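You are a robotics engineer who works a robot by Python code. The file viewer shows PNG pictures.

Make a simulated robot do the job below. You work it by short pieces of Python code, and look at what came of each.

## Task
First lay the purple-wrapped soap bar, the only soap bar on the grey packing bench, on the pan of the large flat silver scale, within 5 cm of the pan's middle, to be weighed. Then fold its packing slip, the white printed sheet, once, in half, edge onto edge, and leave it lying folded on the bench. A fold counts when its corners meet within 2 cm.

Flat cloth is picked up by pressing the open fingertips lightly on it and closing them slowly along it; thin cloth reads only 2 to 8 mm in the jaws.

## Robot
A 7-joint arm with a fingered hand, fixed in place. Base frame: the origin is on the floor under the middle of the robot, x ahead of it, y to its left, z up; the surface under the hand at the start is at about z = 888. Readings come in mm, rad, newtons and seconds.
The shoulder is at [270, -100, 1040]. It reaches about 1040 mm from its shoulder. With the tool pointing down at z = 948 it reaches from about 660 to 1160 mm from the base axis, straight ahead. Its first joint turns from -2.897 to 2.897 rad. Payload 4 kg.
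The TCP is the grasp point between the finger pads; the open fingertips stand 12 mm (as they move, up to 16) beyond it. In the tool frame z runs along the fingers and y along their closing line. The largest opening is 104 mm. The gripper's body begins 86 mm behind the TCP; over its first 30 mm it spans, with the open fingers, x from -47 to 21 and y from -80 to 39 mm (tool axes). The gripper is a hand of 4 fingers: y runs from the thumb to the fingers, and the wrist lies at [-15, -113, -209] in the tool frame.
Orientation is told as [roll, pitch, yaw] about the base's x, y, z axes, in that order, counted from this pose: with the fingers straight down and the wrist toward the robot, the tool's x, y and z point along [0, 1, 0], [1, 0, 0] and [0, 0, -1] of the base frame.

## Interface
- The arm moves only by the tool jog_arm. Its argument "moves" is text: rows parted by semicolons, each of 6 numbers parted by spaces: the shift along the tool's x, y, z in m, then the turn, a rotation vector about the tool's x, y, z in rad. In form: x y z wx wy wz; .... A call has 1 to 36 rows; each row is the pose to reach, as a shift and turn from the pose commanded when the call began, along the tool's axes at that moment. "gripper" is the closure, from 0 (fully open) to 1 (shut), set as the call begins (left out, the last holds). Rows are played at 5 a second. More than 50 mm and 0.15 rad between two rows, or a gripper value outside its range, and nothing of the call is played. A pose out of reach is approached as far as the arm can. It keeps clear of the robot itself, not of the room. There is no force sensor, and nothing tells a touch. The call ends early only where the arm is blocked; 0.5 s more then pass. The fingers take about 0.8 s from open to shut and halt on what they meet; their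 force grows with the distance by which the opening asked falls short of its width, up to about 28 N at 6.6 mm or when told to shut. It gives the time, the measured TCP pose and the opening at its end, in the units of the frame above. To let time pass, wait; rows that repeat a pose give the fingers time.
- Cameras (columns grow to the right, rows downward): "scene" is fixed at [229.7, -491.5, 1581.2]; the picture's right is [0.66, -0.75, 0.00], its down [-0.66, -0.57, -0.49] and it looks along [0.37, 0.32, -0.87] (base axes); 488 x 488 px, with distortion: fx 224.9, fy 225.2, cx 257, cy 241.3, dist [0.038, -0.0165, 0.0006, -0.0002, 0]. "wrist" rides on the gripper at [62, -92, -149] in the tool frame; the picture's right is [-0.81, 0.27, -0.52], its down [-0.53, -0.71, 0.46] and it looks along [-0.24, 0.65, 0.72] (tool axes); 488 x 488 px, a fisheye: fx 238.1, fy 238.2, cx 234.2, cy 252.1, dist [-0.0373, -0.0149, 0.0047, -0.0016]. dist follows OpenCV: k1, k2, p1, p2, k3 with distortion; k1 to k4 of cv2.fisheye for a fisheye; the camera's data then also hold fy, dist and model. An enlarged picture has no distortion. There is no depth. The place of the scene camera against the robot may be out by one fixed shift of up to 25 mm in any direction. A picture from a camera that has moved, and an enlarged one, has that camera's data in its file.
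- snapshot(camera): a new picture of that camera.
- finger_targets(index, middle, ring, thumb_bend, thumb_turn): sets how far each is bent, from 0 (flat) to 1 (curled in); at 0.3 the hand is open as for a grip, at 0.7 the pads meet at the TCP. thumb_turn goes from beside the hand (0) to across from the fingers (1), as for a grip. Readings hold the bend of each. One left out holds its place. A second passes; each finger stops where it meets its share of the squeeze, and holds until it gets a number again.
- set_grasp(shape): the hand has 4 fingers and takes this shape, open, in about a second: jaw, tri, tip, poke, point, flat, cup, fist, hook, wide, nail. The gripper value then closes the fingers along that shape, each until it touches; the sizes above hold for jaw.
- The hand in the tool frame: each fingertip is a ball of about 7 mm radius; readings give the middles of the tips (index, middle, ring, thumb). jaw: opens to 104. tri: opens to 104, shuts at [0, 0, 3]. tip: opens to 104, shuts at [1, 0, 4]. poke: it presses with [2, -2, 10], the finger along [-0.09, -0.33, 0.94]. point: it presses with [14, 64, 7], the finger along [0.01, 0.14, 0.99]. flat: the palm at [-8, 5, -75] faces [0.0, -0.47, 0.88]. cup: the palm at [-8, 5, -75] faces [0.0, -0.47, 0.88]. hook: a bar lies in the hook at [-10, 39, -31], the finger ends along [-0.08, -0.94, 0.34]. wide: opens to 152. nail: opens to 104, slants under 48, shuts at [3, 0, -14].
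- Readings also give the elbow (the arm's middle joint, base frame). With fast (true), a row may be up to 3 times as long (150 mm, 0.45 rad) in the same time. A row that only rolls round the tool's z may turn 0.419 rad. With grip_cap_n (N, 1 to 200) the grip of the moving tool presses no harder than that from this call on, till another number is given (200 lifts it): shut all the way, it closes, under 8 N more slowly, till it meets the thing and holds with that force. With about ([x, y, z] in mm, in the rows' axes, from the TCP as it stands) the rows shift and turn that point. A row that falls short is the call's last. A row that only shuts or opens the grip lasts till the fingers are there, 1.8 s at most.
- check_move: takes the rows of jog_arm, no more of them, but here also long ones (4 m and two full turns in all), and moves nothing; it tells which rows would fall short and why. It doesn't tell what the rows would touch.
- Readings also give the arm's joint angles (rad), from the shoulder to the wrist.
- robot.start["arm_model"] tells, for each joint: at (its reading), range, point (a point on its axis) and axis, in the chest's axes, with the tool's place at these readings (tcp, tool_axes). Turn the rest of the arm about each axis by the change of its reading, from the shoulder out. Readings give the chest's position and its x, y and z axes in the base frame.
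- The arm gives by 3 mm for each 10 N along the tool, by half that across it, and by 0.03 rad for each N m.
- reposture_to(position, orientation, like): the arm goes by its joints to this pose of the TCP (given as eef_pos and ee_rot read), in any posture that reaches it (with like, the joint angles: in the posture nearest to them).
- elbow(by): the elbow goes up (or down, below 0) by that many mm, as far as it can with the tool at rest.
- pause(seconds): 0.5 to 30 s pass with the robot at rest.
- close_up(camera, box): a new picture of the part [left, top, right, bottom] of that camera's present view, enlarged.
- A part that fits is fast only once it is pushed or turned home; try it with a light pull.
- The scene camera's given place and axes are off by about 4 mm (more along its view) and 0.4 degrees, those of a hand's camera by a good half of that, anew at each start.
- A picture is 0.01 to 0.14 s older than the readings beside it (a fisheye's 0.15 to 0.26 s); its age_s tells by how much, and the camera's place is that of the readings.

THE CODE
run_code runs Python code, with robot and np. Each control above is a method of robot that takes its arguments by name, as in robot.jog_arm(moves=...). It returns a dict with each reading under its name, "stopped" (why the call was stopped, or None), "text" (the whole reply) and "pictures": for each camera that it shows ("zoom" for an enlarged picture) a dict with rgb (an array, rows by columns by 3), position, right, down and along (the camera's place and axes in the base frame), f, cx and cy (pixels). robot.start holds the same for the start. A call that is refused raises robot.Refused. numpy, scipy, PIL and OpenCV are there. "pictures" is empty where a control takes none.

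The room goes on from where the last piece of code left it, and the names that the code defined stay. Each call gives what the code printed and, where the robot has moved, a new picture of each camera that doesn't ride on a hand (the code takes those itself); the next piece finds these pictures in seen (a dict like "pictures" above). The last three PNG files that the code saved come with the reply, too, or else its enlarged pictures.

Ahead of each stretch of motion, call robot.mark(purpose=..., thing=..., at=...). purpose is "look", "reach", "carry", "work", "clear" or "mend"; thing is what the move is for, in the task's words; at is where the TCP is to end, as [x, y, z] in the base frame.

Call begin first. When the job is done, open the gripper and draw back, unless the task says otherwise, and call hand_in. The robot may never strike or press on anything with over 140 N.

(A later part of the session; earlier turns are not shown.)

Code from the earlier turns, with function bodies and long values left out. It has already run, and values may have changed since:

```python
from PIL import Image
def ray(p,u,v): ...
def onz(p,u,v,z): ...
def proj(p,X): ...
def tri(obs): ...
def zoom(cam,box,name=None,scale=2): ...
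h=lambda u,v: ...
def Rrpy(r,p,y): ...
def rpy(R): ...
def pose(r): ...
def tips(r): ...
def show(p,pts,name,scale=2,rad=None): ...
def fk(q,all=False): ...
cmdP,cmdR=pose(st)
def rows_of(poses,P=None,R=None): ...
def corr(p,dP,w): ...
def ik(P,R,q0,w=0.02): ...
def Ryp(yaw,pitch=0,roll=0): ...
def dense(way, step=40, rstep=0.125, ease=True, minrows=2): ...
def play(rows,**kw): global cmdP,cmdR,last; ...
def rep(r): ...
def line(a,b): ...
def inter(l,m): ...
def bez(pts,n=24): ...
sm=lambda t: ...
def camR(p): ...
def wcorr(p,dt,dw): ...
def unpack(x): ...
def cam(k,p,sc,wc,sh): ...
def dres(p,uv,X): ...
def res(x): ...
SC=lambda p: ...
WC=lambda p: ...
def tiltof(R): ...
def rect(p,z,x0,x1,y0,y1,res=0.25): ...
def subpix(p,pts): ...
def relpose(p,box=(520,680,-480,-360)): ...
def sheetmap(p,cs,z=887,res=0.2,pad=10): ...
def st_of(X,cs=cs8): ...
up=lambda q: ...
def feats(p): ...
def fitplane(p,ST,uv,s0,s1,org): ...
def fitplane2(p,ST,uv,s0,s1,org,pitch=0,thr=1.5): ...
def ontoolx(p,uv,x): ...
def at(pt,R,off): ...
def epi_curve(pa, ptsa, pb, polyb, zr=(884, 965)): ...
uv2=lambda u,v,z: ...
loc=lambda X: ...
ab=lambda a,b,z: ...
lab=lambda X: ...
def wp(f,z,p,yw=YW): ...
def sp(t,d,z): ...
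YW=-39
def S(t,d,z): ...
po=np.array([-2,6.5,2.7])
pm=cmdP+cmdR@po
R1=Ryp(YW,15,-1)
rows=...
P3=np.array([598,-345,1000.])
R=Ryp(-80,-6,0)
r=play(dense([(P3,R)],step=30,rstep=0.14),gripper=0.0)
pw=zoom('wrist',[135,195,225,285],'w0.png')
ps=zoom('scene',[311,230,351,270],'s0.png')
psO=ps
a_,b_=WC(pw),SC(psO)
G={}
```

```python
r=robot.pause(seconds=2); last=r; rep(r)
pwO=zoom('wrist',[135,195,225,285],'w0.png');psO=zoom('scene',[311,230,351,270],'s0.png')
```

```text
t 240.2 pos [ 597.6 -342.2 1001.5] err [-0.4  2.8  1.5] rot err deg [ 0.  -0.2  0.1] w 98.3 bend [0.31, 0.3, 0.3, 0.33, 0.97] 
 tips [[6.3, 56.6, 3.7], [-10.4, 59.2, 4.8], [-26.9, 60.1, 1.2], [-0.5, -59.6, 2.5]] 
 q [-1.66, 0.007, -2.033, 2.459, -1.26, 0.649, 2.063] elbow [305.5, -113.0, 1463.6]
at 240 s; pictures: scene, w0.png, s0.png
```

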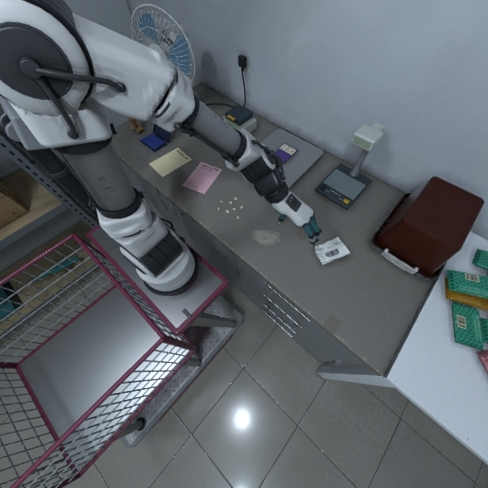

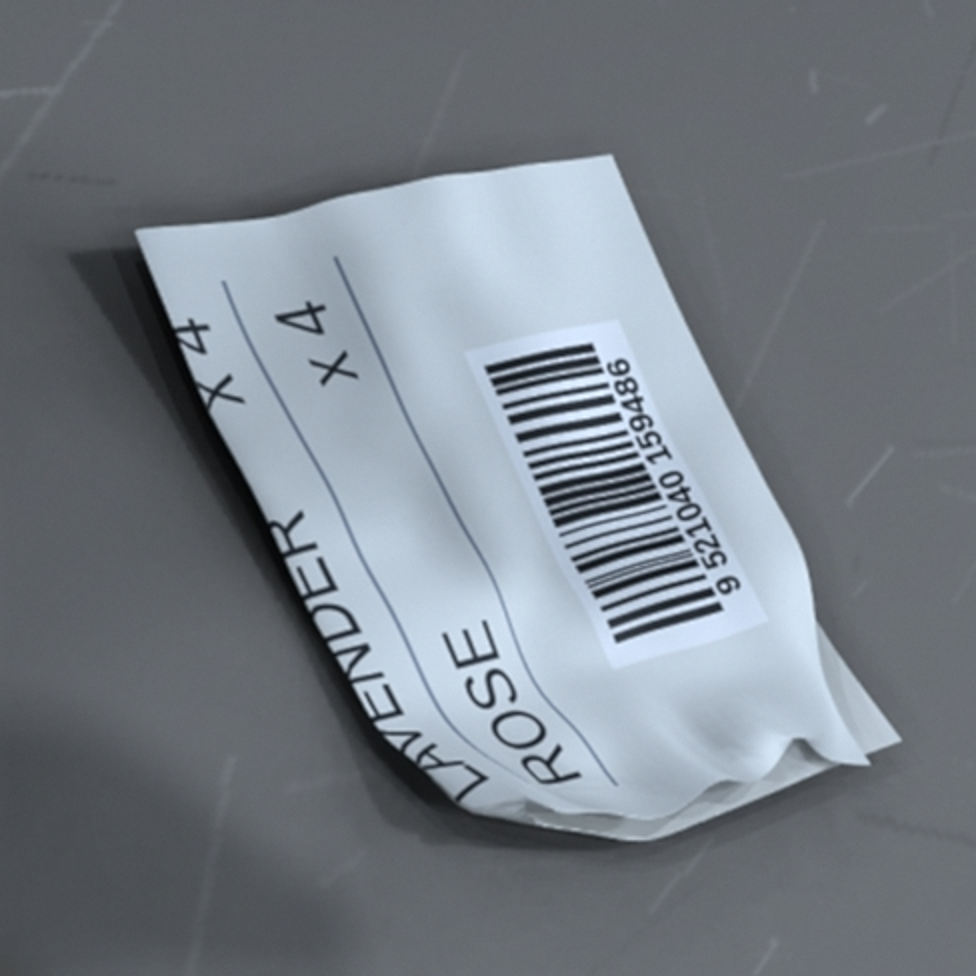

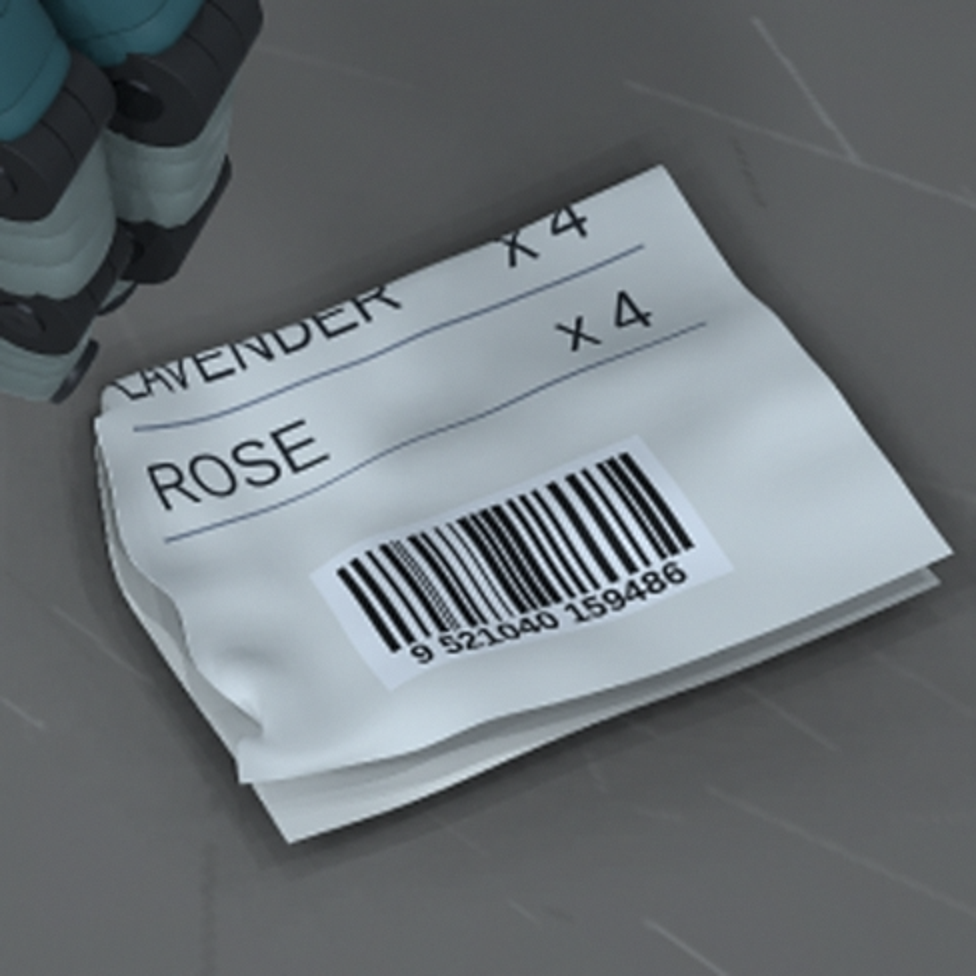

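```python
a_,b_=WC(pwO),SC(psO)
G={}
for n,a,b in [('BR',(612,154),(954,552)),('BL',(870,765),(240,781)),('TL',(903,741),(290,843)),('spineR',(135,230),(662,164)),
   ('line2R',(336,256),(706,323)),('line2L',(616,785),(165,542)),('barLtop',(618,640),(341,571)),('barRbot',(594,346),(689,548))]:
    X,e=tri([(a_,*h(*a)),(b_,*h(*b))]);G[n]=X;print(n,X,np.round(e,1))
print('left gap',np.linalg.norm(G['BL']-G['TL']),'BL-BR',np.linalg.norm(G['BL']-G['BR']),'spR-BR',np.linalg.norm(G['spineR']-G['BR']))
for z in (887.5,890,893,896,899):
    T=onz(b_,*h(941,585),z);print(z,T,'gap %.1f'%np.linalg.norm(T-G['BR']),'to TL %.1f'%np.linalg.norm(T-G['TL']),'to spineR %.1f'%np.linalg.norm(T-G['spineR']))
```

```text
BR [ 694.5 -502.6  909.4] [0.4 0.4]
BL [ 608.1 -448.8  899.4] [0.3 0.3]
TL [ 606.  -458.6  897.3] [0.4 0.4]
spineR [ 729.  -440.2  898.3] [0.4 0.4]
line2R [ 709.8 -458.6  899.7] [0.3 0.3]
line2L [ 633.6 -420.8  895.5] [0.3 0.3]
barLtop [ 646.1 -441.3  894.8] [0.4 0.4]
barRbot [ 676.3 -475.4  902.1] [0.2 0.2]
left gap 10.26281771954872 BL-BR 102.2720398821248 spR-BR 72.12431679019447
887.5 [ 704.2 -504.3  887.5] gap 24.0 to TL 108.8 to spineR 69.5
890 [ 702.5 -504.2  890. ] gap 21.1 to TL 107.0 to spineR 69.8
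893 [ 700.5 -504.2  893. ] gap 17.6 to TL 105.0 to spineR 70.2
896 [ 698.5 -504.1  896. ] gap 14.1 to TL 103.1 to spineR 70.9
899 [ 696.4 -504.1  899. ] gap 10.7 to TL 101.3 to spineR 71.7
at 240 s; pictures: none, as the robot has not moved
```

```python
P3=np.array([715,-350,1010.]);R=Ryp(-92,-6,0)
robot.mark(purpose='look',thing='packing slip',at=[float(x) for x in P3])
r=play(dense([(P3,R)],step=30,rstep=0.14)); rep(r)
full=robot.snapshot(camera='wrist')['pictures']['wrist']
pw=zoom('wrist',[110,150,290,330]); pw=zoom('wrist',[170,200,280,310],'w0.png')
ps=zoom('scene',[311,230,351,270],'s0.png')
```

```text
t 241.9 pos [ 712.5 -348.7 1011.2] err [-2.5  1.3  1.2] rot err deg [ 0.2  0.2 -0. ] w 98.3 bend [0.31, 0.3, 0.3, 0.33, 0.97] 
 tips [[6.3, 56.6, 3.7], [-10.4, 59.2, 4.8], [-26.9, 60.1, 1.2], [-0.5, -59.6, 2.5]] 
 q [-2.039, -0.433, -2.101, 2.073, -1.255, 1.239, 2.208] elbow [387.9, -262.2, 1416.5]
at 242 s; pictures: scene, w0.png, s0.png
```

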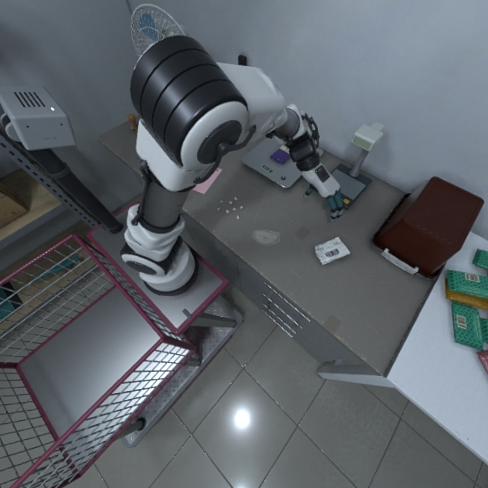

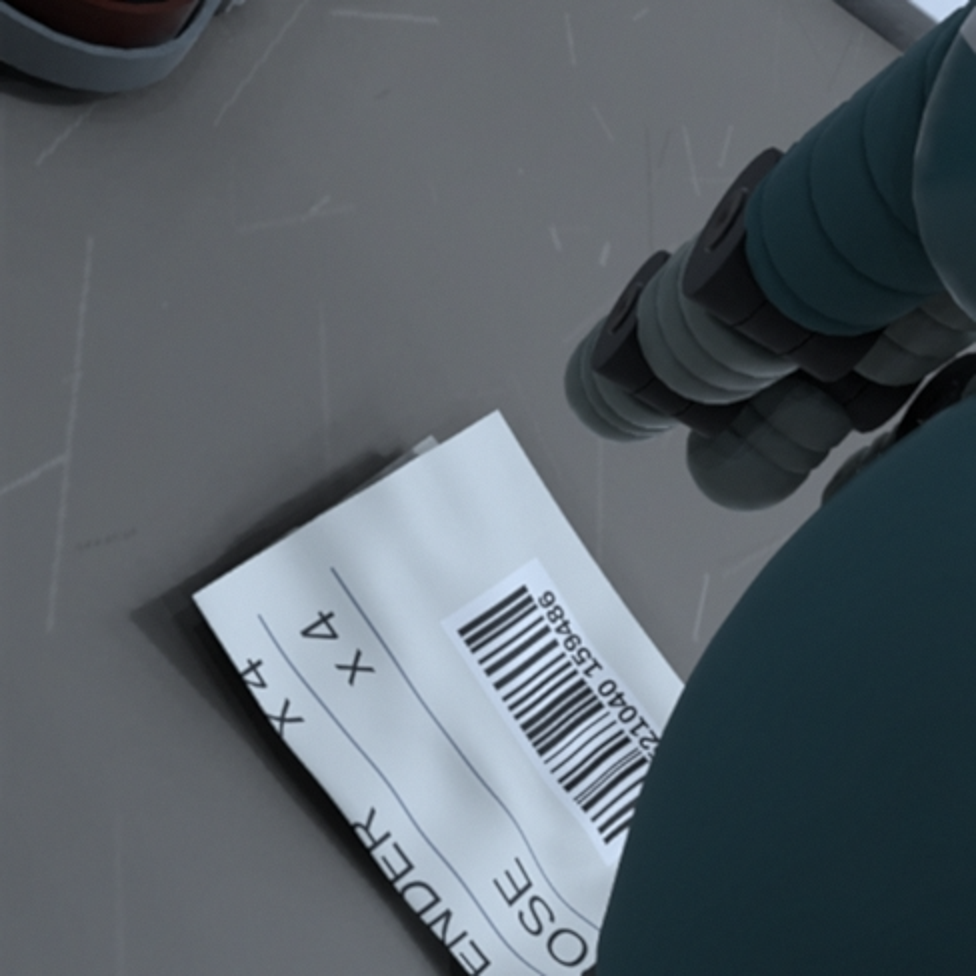

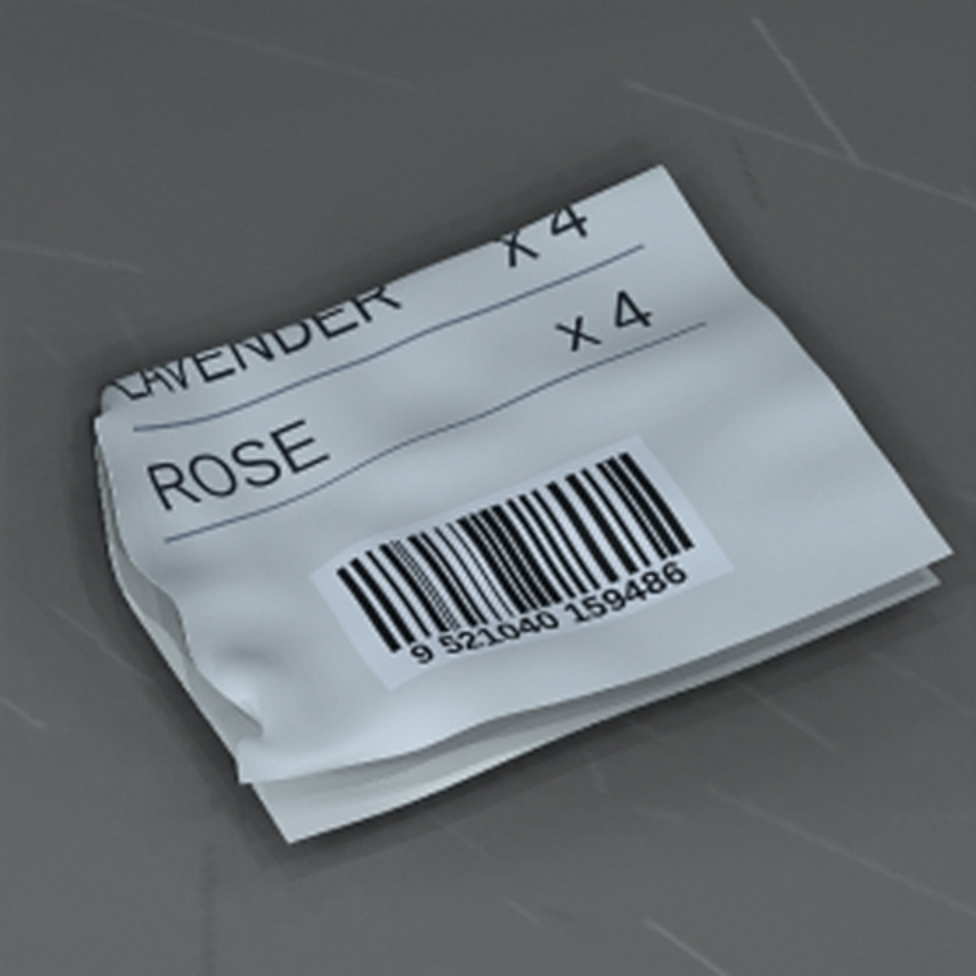

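```python
a_,b_=WC(pw),SC(ps)
BRp,e1=tri([(a_,*h(498,409)),(b_,*h(954,552))]);TRp,e2=tri([(a_,*h(431,435)),(b_,*h(941,585))])
print(BRp,e1,TRp,e2,'right gap %.1f'%np.linalg.norm(BRp-TRp),'TL-TR %.1f'%np.linalg.norm(TRp-G['TL']))
p3=zoom('wrist',[205,232,240,267],'w1.png')
p4=zoom('scene',[230,110,340,220],'s1.png')
```

```text
[ 694.3 -502.9  910.9] [np.float64(0.3797816121009232), np.float64(0.37978161210105305)] [ 699.7 -504.4  894.8] [np.float64(0.42033266942403996), np.float64(0.4203326694238851)] right gap 17.0 TL-TR 104.3
at 242 s; pictures: w1.png, s1.png
```

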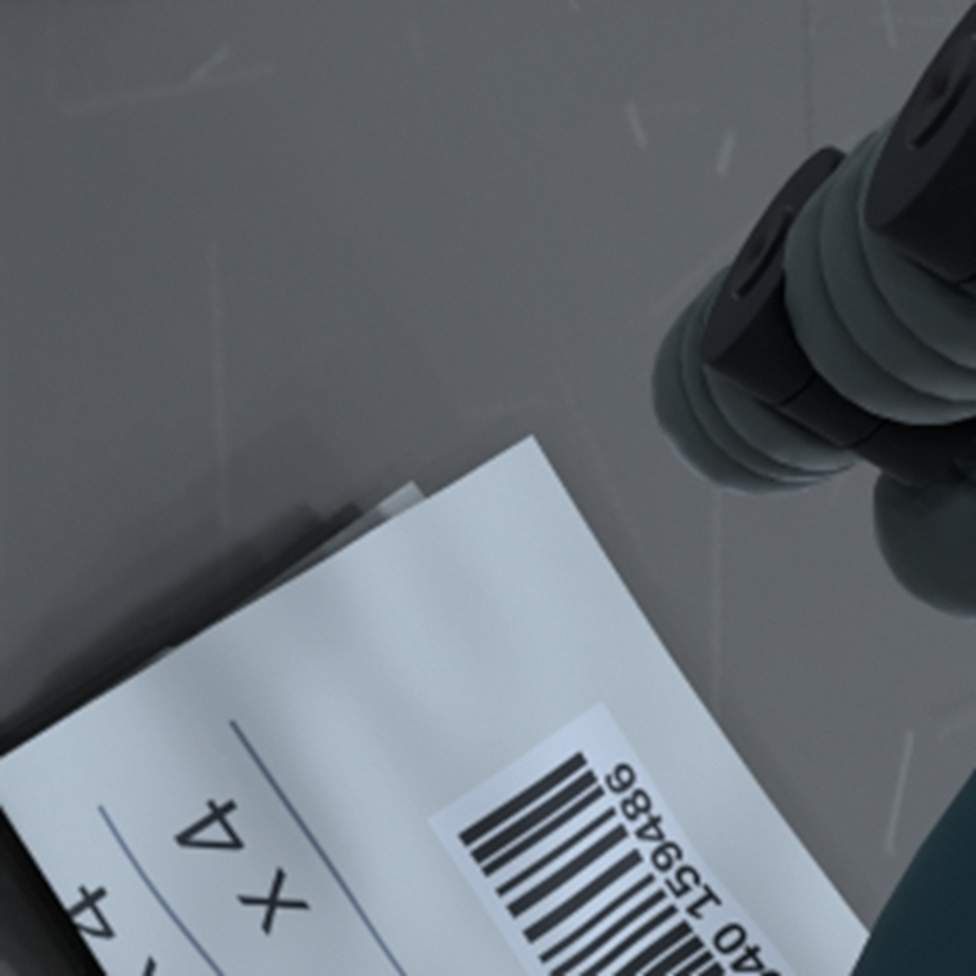

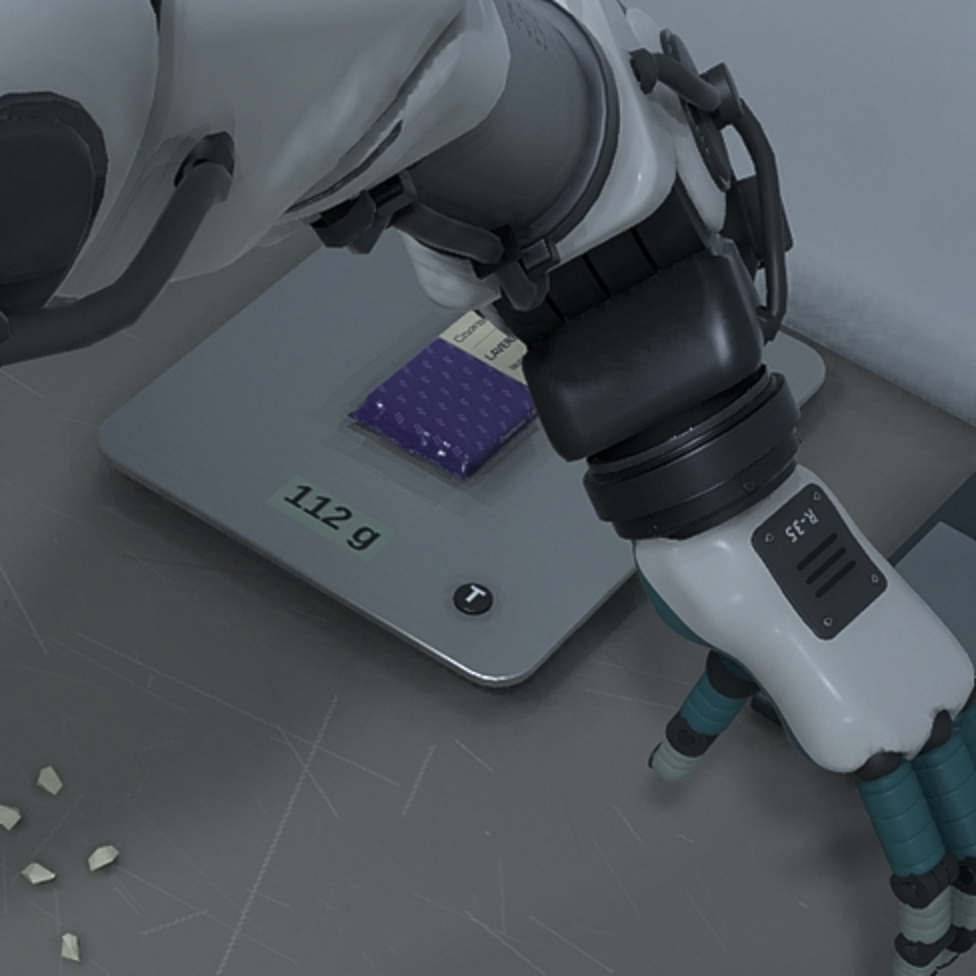

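```python
r=robot.pause(seconds=8); last=r
pw2=zoom('wrist',[205,232,240,267],'w1.png'); ps2=zoom('scene',[311,230,351,270],'s0.png')
import cv2
g=lambda p:cv2.cvtColor(p['rgb'],cv2.COLOR_RGB2GRAY).astype(np.float32)
for n,(u,v) in [('BR/TR',(470,282)),('BL/TL',(132,405))]:
    A=g(ps)[v-17:v+17,u-17:u+17];B=g(ps2)[v-17:v+17,u-17:u+17]
    print(n,'shift px',cv2.phaseCorrelate(A,B)[0])
now=robot.snapshot(camera='scene')['pictures']['scene']['rgb']
Image.fromarray(np.hstack([robot.start['pictures']['scene']['rgb'],now])).resize((1952,976),Image.BICUBIC).save('cmp.png')
```

```text
BR/TR shift px (0.009380979872954498, -0.0012863888464025308)
BL/TL shift px (-0.02604518972400882, -0.09192361684283057)
at 250 s; pictures: scene, w1.png, s0.png, cmp.png
```

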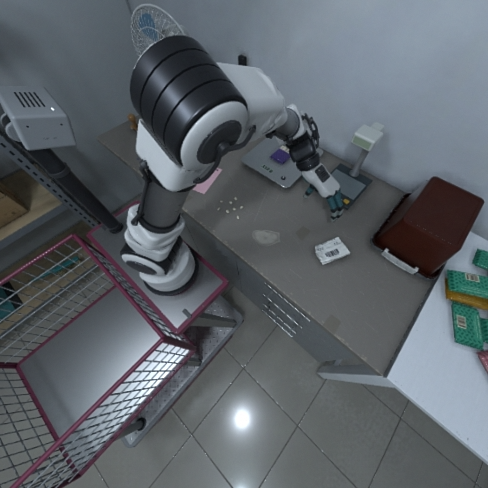

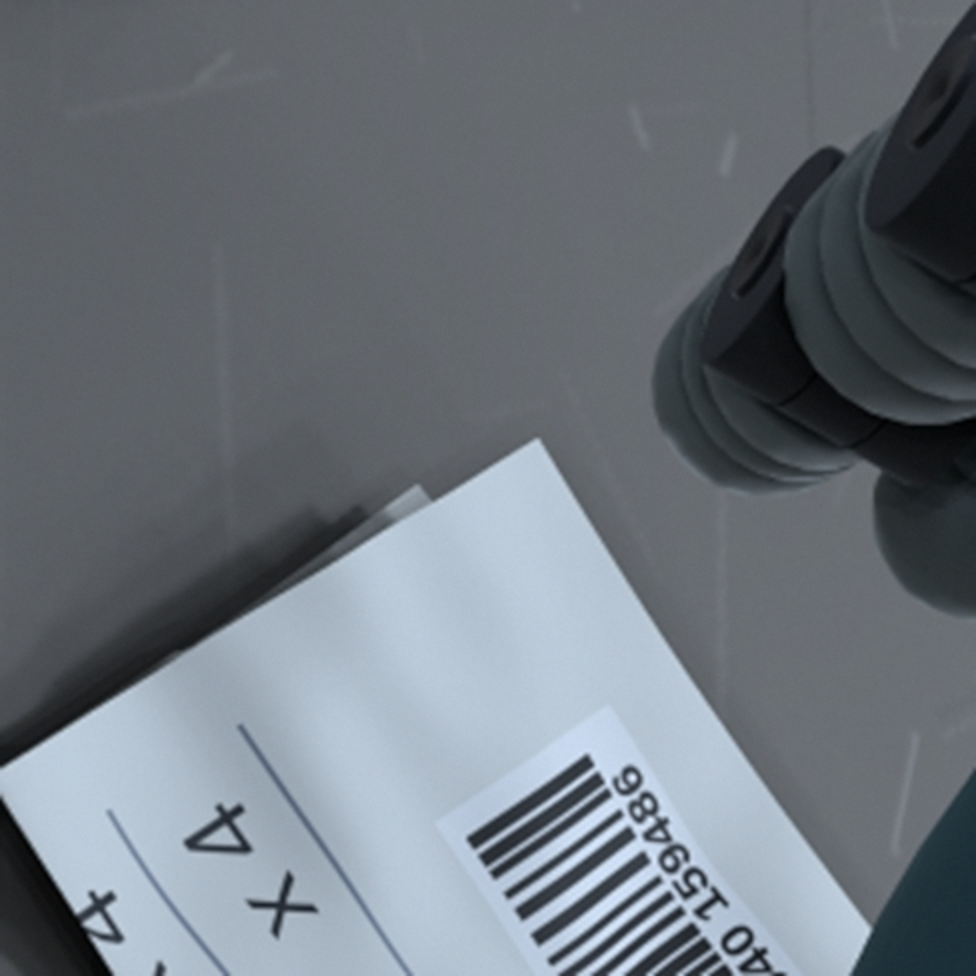

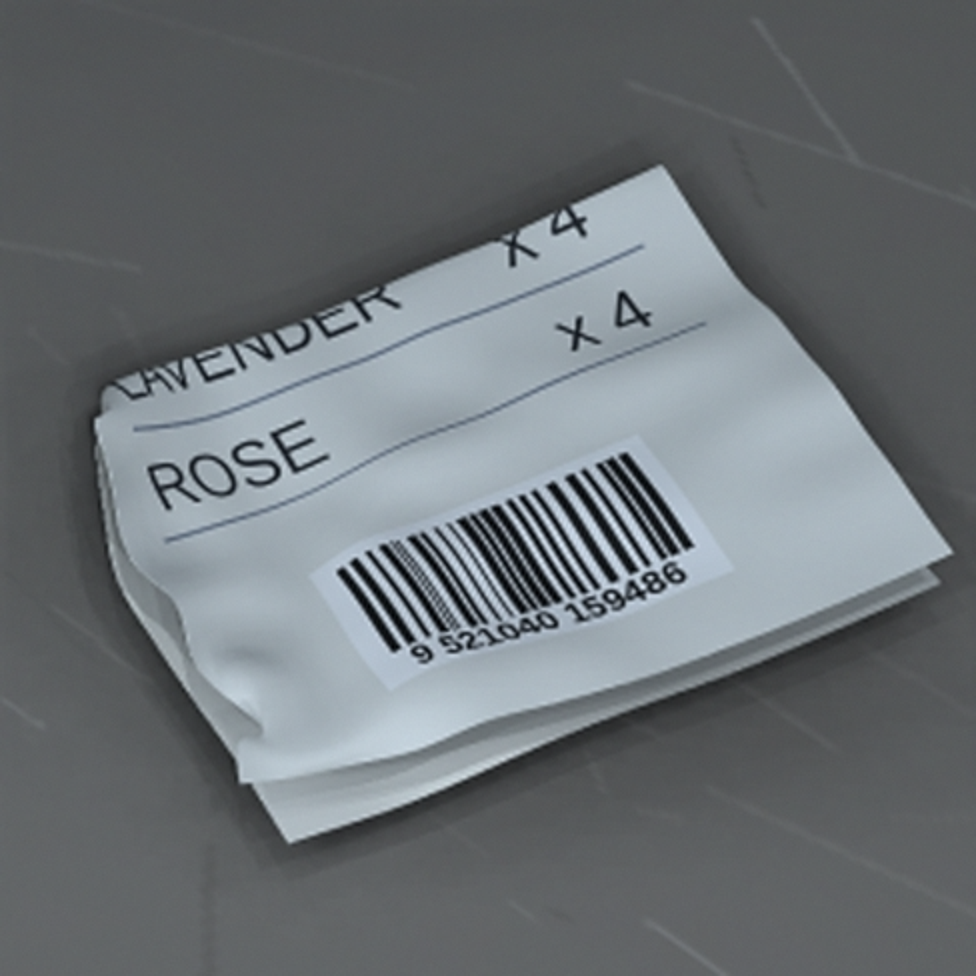

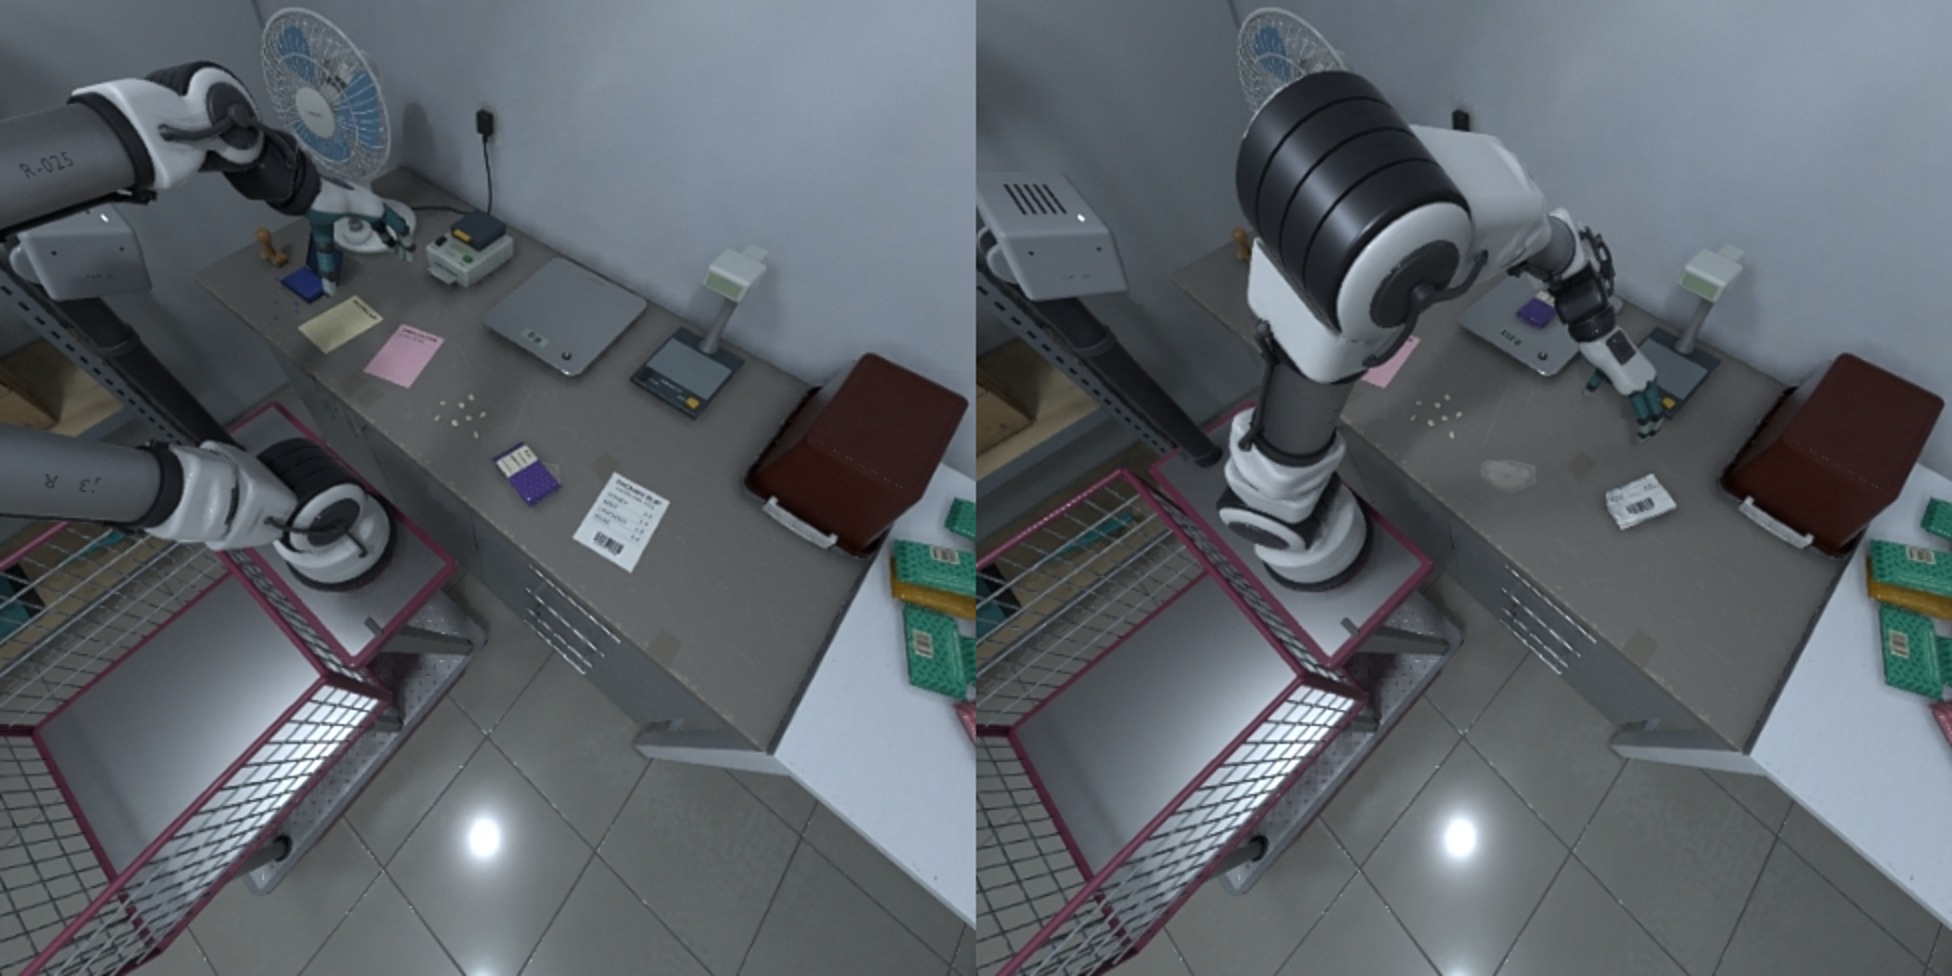

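Request:
hand_in()

```text
Handed in.
```

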